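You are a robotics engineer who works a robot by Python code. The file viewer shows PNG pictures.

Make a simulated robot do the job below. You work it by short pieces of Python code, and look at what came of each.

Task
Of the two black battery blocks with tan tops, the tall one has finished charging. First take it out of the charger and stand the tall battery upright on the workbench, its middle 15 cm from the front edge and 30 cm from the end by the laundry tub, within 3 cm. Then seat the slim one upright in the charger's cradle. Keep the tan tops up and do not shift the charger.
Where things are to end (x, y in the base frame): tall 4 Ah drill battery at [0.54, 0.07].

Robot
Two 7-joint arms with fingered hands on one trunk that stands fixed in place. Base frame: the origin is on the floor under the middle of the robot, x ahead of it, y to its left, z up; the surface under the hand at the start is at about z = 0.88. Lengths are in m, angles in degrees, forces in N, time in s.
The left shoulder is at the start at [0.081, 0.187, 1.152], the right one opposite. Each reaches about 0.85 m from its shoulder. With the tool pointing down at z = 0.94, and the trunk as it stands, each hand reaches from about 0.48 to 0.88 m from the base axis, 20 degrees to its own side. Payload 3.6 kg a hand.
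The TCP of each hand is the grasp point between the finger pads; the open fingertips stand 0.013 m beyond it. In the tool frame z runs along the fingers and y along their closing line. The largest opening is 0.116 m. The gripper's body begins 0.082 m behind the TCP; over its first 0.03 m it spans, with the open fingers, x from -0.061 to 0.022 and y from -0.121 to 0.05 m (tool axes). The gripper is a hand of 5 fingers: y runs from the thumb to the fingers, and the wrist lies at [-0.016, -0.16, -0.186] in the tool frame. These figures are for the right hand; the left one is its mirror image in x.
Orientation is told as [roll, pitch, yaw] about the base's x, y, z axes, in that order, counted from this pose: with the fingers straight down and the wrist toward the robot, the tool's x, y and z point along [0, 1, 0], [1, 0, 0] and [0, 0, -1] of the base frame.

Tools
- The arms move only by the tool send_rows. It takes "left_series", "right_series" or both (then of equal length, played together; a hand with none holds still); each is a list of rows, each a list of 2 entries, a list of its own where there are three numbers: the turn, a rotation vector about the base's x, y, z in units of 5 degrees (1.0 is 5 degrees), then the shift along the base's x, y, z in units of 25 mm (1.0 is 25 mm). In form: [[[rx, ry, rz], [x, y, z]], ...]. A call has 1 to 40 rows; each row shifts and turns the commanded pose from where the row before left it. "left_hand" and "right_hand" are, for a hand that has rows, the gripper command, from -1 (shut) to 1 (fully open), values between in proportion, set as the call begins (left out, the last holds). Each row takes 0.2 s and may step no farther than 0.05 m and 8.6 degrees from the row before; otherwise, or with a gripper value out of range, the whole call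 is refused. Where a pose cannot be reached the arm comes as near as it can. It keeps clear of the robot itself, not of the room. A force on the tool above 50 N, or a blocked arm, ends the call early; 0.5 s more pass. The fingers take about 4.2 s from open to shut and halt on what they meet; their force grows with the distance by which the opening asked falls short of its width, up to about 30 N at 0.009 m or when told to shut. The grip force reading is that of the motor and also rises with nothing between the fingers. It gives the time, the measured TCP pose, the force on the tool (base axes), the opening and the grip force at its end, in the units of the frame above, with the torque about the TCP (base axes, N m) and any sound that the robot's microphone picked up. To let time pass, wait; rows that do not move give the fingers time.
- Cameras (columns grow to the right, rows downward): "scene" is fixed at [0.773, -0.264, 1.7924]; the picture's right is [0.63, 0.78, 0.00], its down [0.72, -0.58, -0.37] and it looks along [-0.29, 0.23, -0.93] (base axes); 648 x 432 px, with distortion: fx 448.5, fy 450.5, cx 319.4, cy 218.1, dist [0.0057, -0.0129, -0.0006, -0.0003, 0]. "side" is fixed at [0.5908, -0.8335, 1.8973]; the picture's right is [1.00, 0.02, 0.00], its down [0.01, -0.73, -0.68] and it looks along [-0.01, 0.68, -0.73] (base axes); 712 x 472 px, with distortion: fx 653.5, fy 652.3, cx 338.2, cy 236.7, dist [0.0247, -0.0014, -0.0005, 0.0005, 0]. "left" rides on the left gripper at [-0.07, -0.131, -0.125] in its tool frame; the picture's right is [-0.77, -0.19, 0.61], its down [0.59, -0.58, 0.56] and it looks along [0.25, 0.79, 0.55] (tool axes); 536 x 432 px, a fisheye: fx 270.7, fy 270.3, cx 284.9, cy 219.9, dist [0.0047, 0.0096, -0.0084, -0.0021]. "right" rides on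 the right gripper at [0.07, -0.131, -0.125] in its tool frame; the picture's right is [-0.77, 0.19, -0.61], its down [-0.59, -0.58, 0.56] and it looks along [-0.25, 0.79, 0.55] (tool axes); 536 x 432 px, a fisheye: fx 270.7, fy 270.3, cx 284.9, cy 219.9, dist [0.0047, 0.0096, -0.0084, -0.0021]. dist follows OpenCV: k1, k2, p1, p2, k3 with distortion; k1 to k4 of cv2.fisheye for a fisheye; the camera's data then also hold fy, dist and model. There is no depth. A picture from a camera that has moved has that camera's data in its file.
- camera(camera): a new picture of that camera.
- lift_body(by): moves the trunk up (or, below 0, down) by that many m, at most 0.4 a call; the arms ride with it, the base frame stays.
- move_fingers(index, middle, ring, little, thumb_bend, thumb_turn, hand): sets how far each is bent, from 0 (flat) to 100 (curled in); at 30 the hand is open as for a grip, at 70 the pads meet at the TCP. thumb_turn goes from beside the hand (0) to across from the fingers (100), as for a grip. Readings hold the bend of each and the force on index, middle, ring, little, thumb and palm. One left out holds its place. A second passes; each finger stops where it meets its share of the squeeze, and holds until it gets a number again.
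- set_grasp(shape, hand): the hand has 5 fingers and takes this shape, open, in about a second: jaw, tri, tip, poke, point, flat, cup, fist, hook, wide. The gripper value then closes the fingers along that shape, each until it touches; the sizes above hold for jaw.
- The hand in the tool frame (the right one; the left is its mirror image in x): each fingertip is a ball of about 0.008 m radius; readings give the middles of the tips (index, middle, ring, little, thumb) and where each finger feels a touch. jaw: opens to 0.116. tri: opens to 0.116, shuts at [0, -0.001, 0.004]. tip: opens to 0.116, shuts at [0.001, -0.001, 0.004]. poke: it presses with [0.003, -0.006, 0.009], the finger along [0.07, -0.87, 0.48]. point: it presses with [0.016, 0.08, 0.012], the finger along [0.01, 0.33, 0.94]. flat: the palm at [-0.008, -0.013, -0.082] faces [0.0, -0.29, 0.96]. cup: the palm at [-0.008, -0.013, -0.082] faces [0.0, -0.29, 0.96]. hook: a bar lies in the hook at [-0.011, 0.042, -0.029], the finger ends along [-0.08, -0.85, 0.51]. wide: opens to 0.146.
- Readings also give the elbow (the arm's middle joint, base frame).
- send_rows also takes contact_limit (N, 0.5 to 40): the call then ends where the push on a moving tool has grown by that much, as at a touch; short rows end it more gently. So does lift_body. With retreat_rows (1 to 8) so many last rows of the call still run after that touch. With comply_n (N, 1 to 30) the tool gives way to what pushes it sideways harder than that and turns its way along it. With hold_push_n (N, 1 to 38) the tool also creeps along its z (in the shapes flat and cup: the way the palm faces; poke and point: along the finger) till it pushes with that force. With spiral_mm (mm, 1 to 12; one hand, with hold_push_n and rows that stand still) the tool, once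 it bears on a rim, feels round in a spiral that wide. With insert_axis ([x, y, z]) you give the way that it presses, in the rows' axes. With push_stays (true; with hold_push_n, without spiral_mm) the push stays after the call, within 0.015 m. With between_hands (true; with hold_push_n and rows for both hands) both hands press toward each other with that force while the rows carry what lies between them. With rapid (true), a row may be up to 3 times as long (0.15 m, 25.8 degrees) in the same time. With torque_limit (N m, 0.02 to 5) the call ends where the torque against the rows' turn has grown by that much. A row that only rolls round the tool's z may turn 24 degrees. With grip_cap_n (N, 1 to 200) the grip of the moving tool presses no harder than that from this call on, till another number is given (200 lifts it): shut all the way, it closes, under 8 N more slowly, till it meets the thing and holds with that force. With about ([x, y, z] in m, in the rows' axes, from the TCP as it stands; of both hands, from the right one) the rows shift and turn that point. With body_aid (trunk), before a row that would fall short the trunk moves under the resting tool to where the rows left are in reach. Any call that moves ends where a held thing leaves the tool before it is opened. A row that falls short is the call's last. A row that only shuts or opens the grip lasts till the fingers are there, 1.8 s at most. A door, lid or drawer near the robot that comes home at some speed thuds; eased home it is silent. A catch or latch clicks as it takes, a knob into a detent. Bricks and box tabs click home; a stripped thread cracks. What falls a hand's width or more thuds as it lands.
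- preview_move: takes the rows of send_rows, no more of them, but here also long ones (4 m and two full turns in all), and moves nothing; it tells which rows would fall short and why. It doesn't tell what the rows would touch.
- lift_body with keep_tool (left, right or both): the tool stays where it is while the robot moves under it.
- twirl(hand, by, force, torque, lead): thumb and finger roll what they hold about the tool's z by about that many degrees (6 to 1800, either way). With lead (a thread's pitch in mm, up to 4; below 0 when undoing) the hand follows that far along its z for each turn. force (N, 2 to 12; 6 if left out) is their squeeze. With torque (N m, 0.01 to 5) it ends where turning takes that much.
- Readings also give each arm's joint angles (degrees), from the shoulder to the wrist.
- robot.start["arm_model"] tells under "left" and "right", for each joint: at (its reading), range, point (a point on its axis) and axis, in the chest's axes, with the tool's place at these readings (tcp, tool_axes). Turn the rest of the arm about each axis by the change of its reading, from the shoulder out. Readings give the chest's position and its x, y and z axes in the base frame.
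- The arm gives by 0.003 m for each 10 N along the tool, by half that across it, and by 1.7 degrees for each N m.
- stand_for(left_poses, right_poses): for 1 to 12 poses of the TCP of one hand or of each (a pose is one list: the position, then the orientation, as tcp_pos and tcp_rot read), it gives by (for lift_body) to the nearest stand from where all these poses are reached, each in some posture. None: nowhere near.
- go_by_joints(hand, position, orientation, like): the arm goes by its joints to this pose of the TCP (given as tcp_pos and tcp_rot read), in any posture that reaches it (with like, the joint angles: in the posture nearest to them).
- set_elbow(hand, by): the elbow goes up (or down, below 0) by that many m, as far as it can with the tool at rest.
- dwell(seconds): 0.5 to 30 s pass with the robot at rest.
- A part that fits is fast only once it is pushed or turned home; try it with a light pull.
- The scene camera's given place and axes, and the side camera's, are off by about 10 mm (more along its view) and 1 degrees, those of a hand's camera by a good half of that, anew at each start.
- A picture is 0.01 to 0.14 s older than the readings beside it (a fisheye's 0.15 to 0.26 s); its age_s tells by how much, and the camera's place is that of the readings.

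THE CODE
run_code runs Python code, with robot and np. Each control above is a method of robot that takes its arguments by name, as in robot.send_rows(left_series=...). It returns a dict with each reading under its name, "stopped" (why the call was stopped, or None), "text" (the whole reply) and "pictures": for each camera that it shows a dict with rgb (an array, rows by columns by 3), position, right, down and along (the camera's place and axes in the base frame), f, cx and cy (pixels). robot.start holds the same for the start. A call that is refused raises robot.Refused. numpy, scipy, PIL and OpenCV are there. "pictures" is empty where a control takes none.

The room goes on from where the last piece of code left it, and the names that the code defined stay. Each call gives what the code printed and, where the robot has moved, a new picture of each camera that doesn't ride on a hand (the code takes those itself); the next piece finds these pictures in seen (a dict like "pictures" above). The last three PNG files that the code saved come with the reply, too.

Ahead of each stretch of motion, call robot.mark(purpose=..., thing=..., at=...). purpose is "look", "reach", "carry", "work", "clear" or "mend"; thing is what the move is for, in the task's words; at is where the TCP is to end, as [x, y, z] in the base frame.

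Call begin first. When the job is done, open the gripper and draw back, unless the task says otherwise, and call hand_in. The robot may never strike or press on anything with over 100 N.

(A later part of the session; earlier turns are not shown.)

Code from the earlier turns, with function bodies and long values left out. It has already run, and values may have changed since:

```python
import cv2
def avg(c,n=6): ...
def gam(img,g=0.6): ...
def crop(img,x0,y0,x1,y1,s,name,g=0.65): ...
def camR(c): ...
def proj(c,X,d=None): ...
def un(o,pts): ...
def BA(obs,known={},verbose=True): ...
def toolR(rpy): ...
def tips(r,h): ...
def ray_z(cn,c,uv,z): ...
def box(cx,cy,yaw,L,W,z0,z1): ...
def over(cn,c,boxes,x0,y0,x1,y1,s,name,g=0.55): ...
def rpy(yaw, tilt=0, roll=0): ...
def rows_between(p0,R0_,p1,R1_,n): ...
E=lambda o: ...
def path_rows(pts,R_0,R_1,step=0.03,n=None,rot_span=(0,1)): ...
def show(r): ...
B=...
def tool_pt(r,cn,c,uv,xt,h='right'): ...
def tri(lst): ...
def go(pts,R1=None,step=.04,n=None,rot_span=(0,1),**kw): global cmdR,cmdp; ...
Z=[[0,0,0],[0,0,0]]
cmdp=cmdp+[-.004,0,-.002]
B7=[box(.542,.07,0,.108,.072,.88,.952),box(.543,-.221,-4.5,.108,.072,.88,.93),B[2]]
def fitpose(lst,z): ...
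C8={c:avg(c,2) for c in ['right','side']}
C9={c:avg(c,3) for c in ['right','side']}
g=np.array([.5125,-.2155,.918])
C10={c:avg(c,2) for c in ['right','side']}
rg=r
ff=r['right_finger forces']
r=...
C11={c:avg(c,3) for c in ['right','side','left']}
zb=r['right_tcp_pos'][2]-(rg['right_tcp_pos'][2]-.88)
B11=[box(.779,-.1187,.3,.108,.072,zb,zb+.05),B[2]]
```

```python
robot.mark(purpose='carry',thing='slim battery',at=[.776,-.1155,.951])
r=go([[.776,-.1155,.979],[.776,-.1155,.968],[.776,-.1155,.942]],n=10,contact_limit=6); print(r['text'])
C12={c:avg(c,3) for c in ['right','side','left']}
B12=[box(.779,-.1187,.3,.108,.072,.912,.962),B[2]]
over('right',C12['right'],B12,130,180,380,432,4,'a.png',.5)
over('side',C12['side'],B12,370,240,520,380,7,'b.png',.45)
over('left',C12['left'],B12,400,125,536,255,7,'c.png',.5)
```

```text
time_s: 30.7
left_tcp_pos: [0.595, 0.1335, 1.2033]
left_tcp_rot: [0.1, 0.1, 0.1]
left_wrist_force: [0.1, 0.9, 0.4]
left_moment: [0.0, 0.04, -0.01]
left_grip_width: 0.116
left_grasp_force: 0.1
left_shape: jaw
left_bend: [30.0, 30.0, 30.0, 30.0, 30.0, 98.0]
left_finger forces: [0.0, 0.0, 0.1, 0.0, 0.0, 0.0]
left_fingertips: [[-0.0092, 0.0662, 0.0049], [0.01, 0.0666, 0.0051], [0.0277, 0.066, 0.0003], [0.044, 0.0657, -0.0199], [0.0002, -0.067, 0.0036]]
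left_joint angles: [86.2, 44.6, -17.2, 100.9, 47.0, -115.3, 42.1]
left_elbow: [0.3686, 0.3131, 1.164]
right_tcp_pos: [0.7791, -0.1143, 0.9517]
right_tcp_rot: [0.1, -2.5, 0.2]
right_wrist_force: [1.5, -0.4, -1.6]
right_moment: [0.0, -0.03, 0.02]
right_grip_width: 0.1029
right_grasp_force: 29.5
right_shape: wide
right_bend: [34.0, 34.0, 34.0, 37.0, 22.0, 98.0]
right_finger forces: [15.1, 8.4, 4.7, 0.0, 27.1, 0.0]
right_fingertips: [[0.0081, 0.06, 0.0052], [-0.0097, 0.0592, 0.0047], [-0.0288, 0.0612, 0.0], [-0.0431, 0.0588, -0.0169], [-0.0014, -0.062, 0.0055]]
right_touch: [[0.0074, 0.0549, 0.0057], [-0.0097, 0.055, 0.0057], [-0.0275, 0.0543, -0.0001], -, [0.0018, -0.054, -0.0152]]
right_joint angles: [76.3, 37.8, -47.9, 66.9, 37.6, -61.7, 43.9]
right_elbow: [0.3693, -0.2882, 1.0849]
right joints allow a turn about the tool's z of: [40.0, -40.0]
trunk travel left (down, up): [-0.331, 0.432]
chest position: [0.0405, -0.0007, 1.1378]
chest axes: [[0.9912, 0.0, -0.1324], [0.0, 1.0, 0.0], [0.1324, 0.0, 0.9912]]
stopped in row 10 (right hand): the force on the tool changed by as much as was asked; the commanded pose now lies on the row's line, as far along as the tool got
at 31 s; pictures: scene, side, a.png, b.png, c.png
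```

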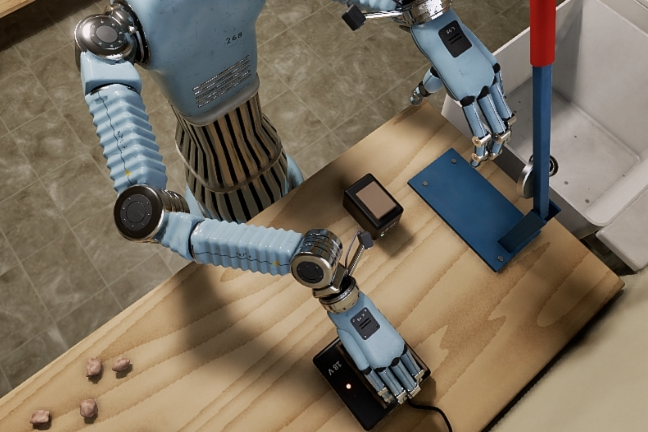

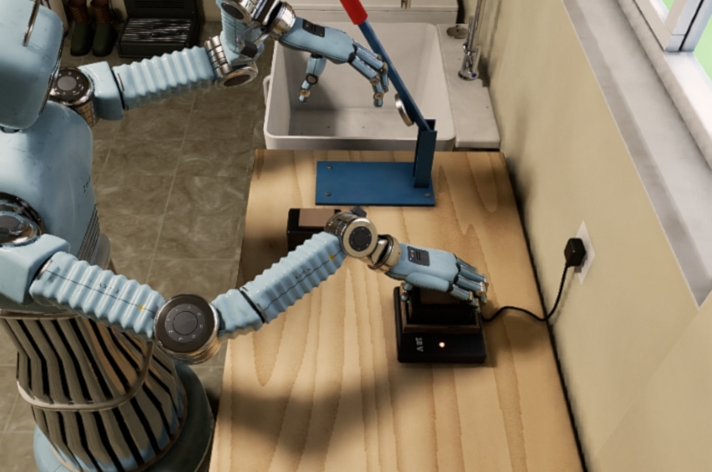

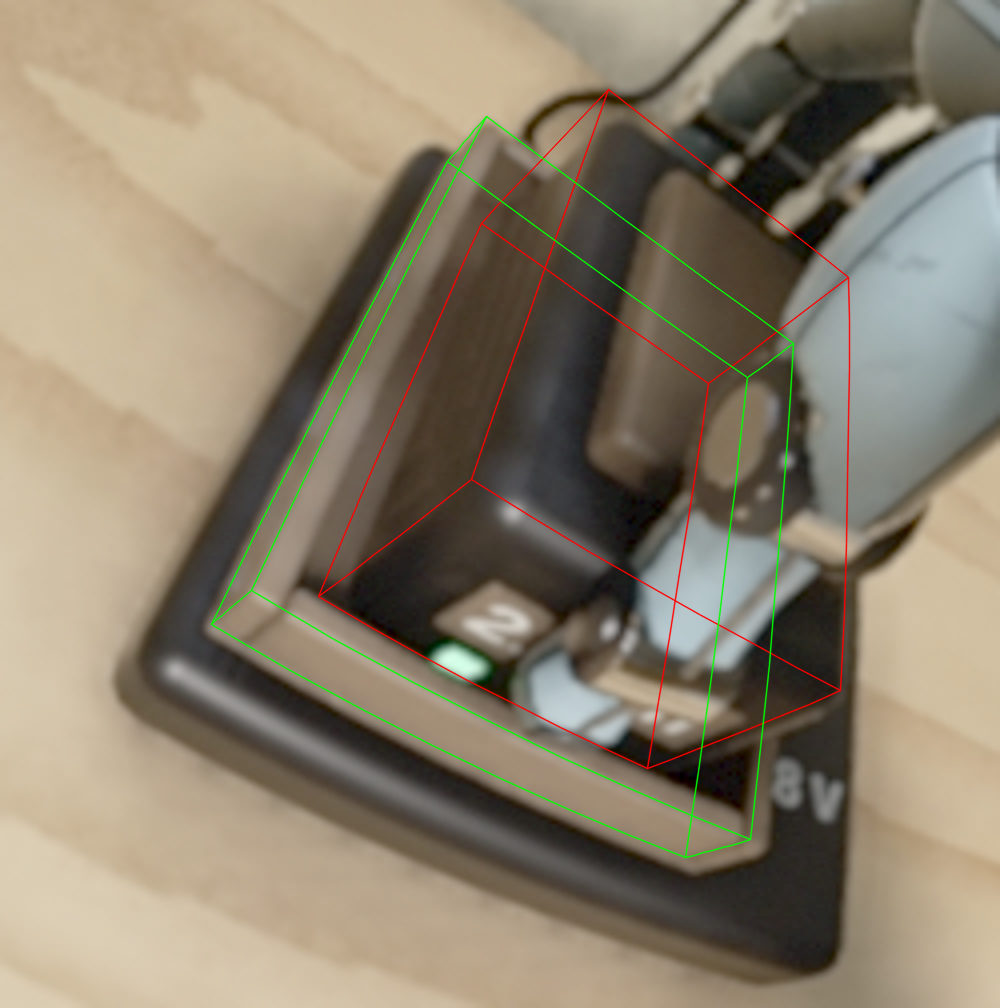

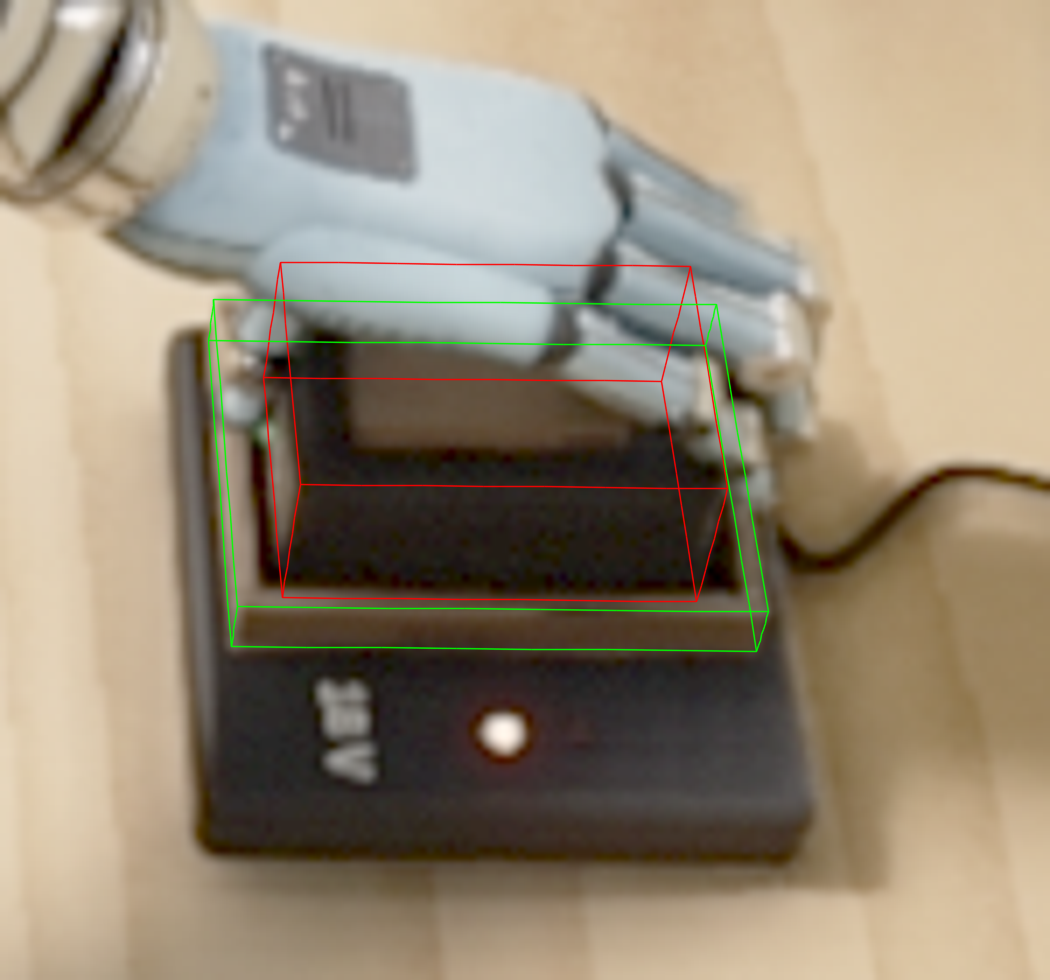

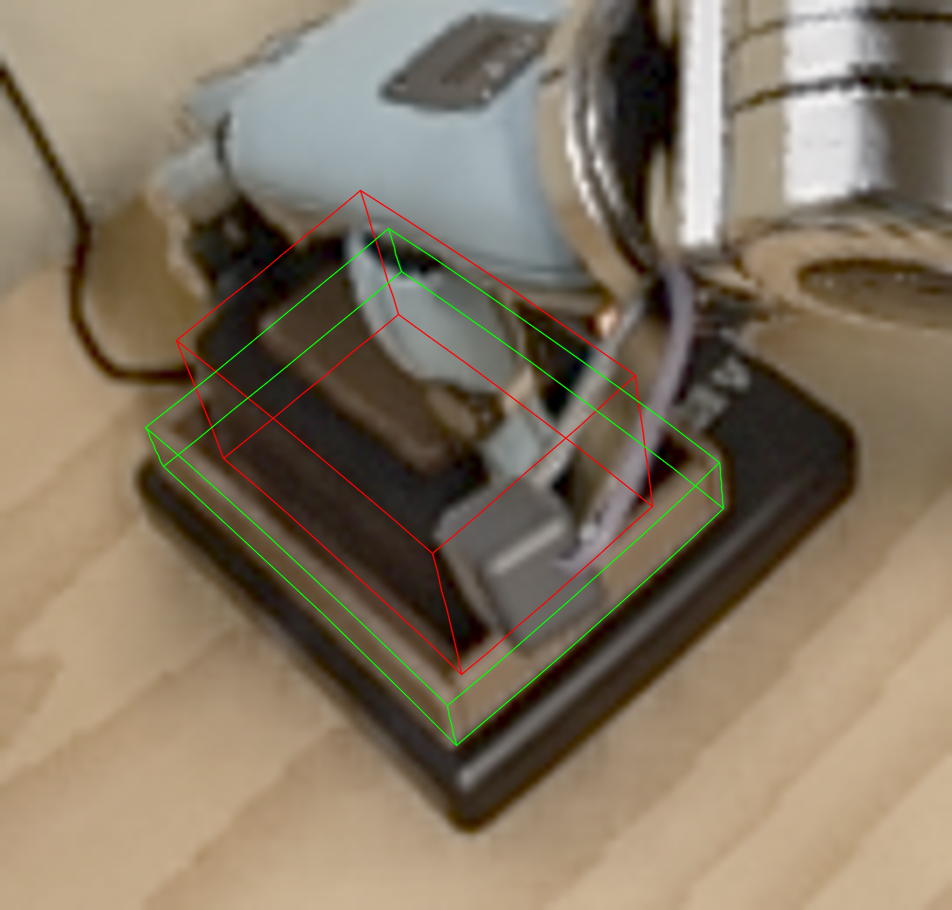

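```python
end=[.66,-.25,1.09]
robot.mark(purpose='clear',thing='slim battery',at=end)
rows=[[[0,0,0],[0,0,-.0005/.025]],Z,[[0,0,0],[-.0015/.025,0,0]],[[0,0,0],[-.0015/.025,0,.001/.025]]]
r=robot.send_rows(right_series=rows,right_hand=0.72); show(r)
cmdp=cmdp+[-.003,0,.0005]
if max(r['right_finger forces'][:4])<.5 and r['right_finger forces'][4]<3:
    r=go([[cmdp[0],cmdp[1],.99],[cmdp[0],cmdp[1],1.05],end],R1=E([0,0,0]),step=.04,rot_span=(.3,1)); show(r)
C13={c:avg(c,3) for c in ['scene','side','left']}
B13=B12+[box(.54,.07,0,.108,.072,.88,.952)]
over('scene',C13['scene'],B13,290,160,460,432,4,'a.png',.6)
over('side',C13['side'],B13,270,190,520,380,4,'b.png',.55)
over('left',C13['left'],B13,390,125,536,420,4,'c.png',.55)
```

```text
stopped: None t 32.6
  right_tcp_pos [0.775, -0.1142, 0.9505]
  right_tcp_rot [0.5, -2.1, 0.2]
  right_wrist_force [0.4, -0.7, -0.7]
  right_moment [0.04, -0.02, 0.0]
  right_grip_width 0.125
  right_grasp_force 0.0
  right_shape wide
  right_bend [28.0, 28.0, 27.0, 28.0, 36.0, 97.0]
  right_finger forces [0.0, 0.0, 0.0, 0.0, 0.0, 0.0]
  right_fingertips [[0.008, 0.0705, 0.0018], [-0.01, 0.0717, 0.002], [-0.0268, 0.0721, -0.0028], [-0.0432, 0.0668, -0.0211], [0.0002, -0.0718, 0.0024]]
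  right_joint angles [76.0, 38.1, -47.6, 67.9, 37.9, -62.3, 44.2]
  right_elbow [0.3686, -0.2909, 1.0859]
  right joints allow a turn about the tool's z of [50.0, -40.0]
  chest position [0.0402, -0.0007, 1.1379]
stopped: None t 35.0
  right_tcp_pos [0.6589, -0.2518, 1.0879]
  right_tcp_rot [0.3, 0.3, 0.2]
  right_wrist_force [-0.3, 0.0, -0.5]
  right_moment [0.04, -0.01, -0.01]
  right_grip_width 0.125
  right_grasp_force 0.1
  right_shape wide
  right_bend [28.0, 28.0, 27.0, 28.0, 36.0, 97.0]
  right_finger forces [0.1, 0.0, 0.0, 0.0, 0.0, 0.1]
  right_fingertips [[0.008, 0.0705, 0.0018], [-0.01, 0.0717, 0.002], [-0.0268, 0.0721, -0.0028], [-0.0432, 0.0668, -0.0211], [0.0002, -0.0718, 0.0024]]
  right_joint angles [71.6, 67.3, -32.3, 95.7, 59.6, -79.4, 37.8]
  right_elbow [0.2902, -0.4208, 1.1467]
  right joints allow a turn about the tool's z of [90.0, -70.0]
  chest position [0.0408, -0.0, 1.1386]
at 35 s; pictures: scene, side, a.png, b.png, c.png
```

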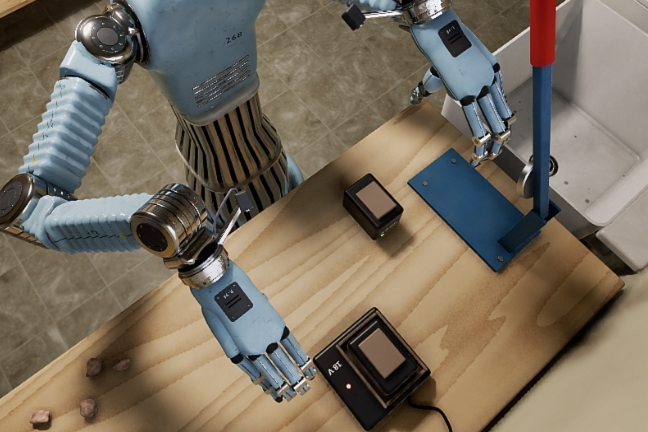

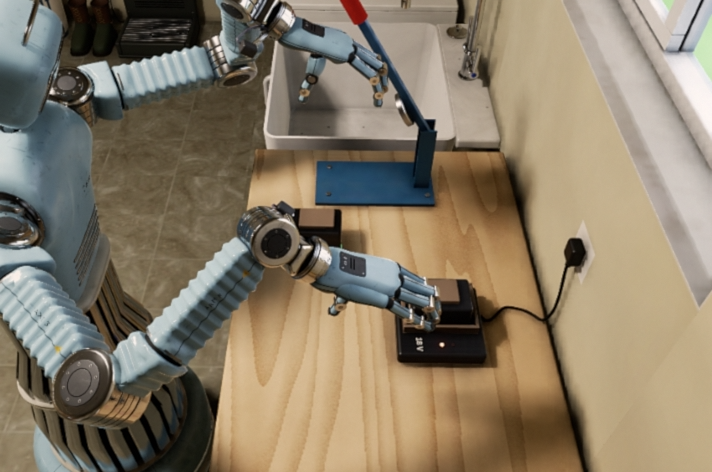

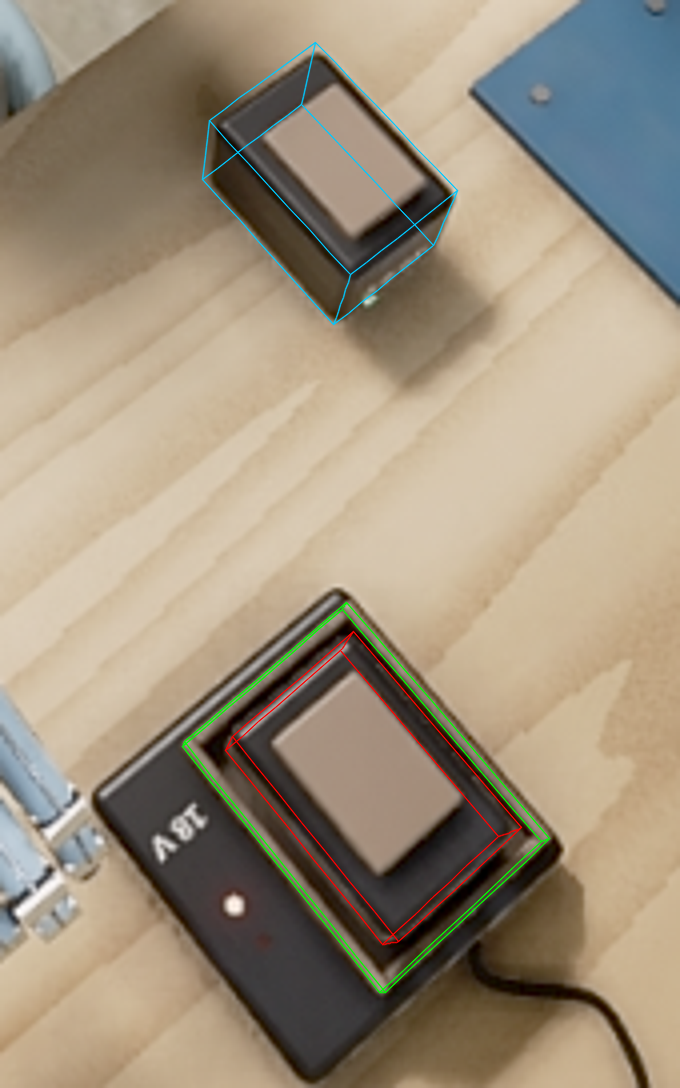

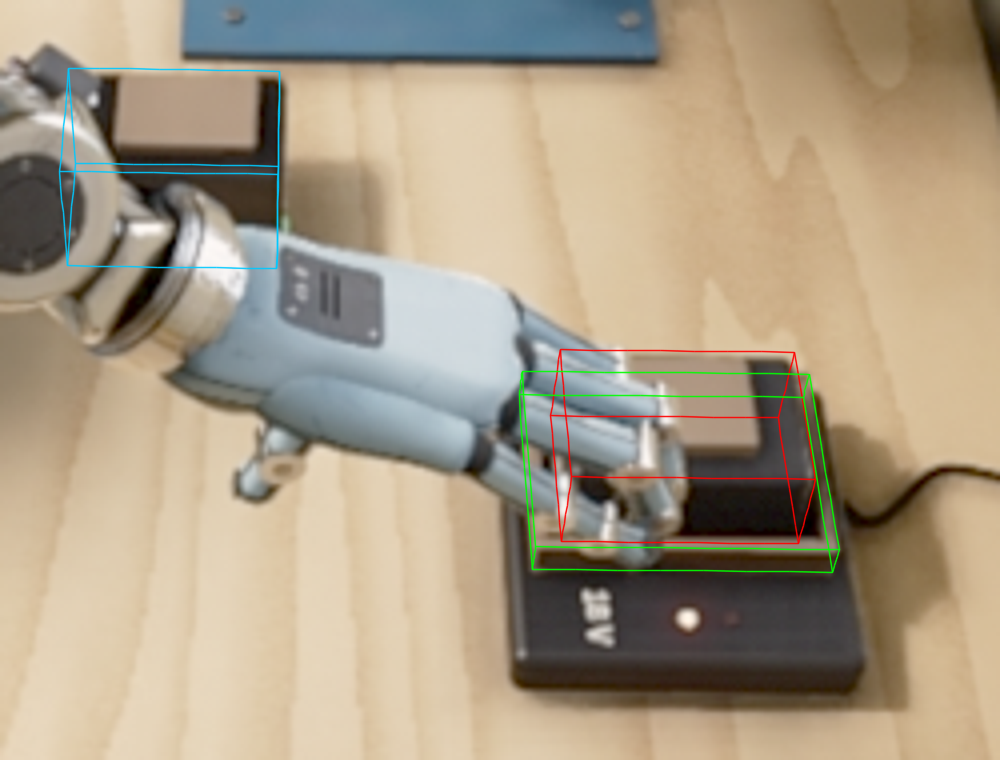

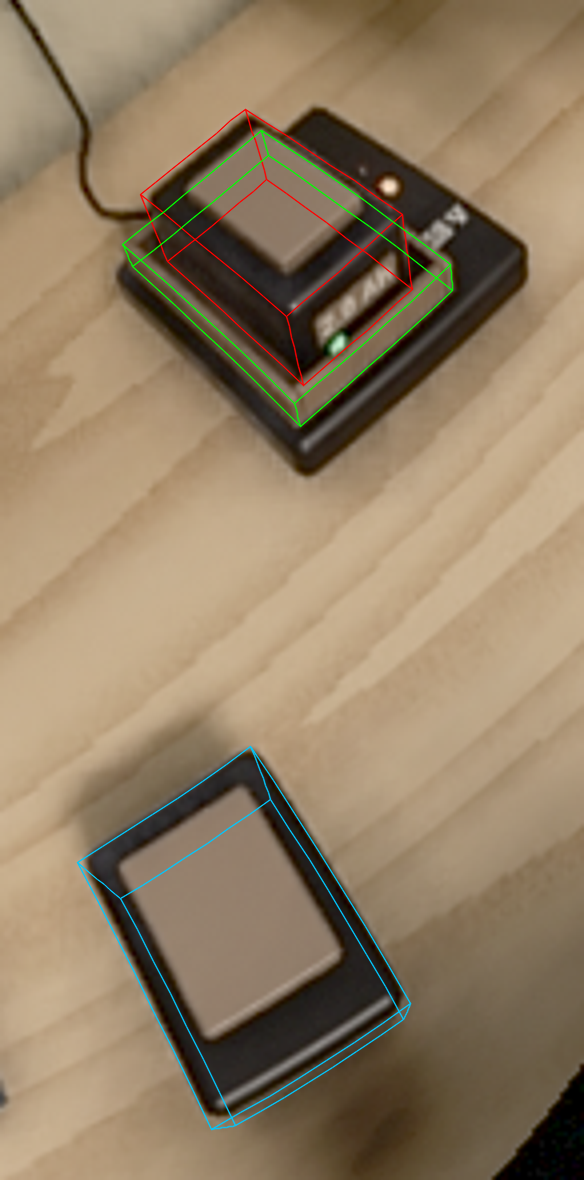

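Request:
hand_in()

```text
Handed in.
```

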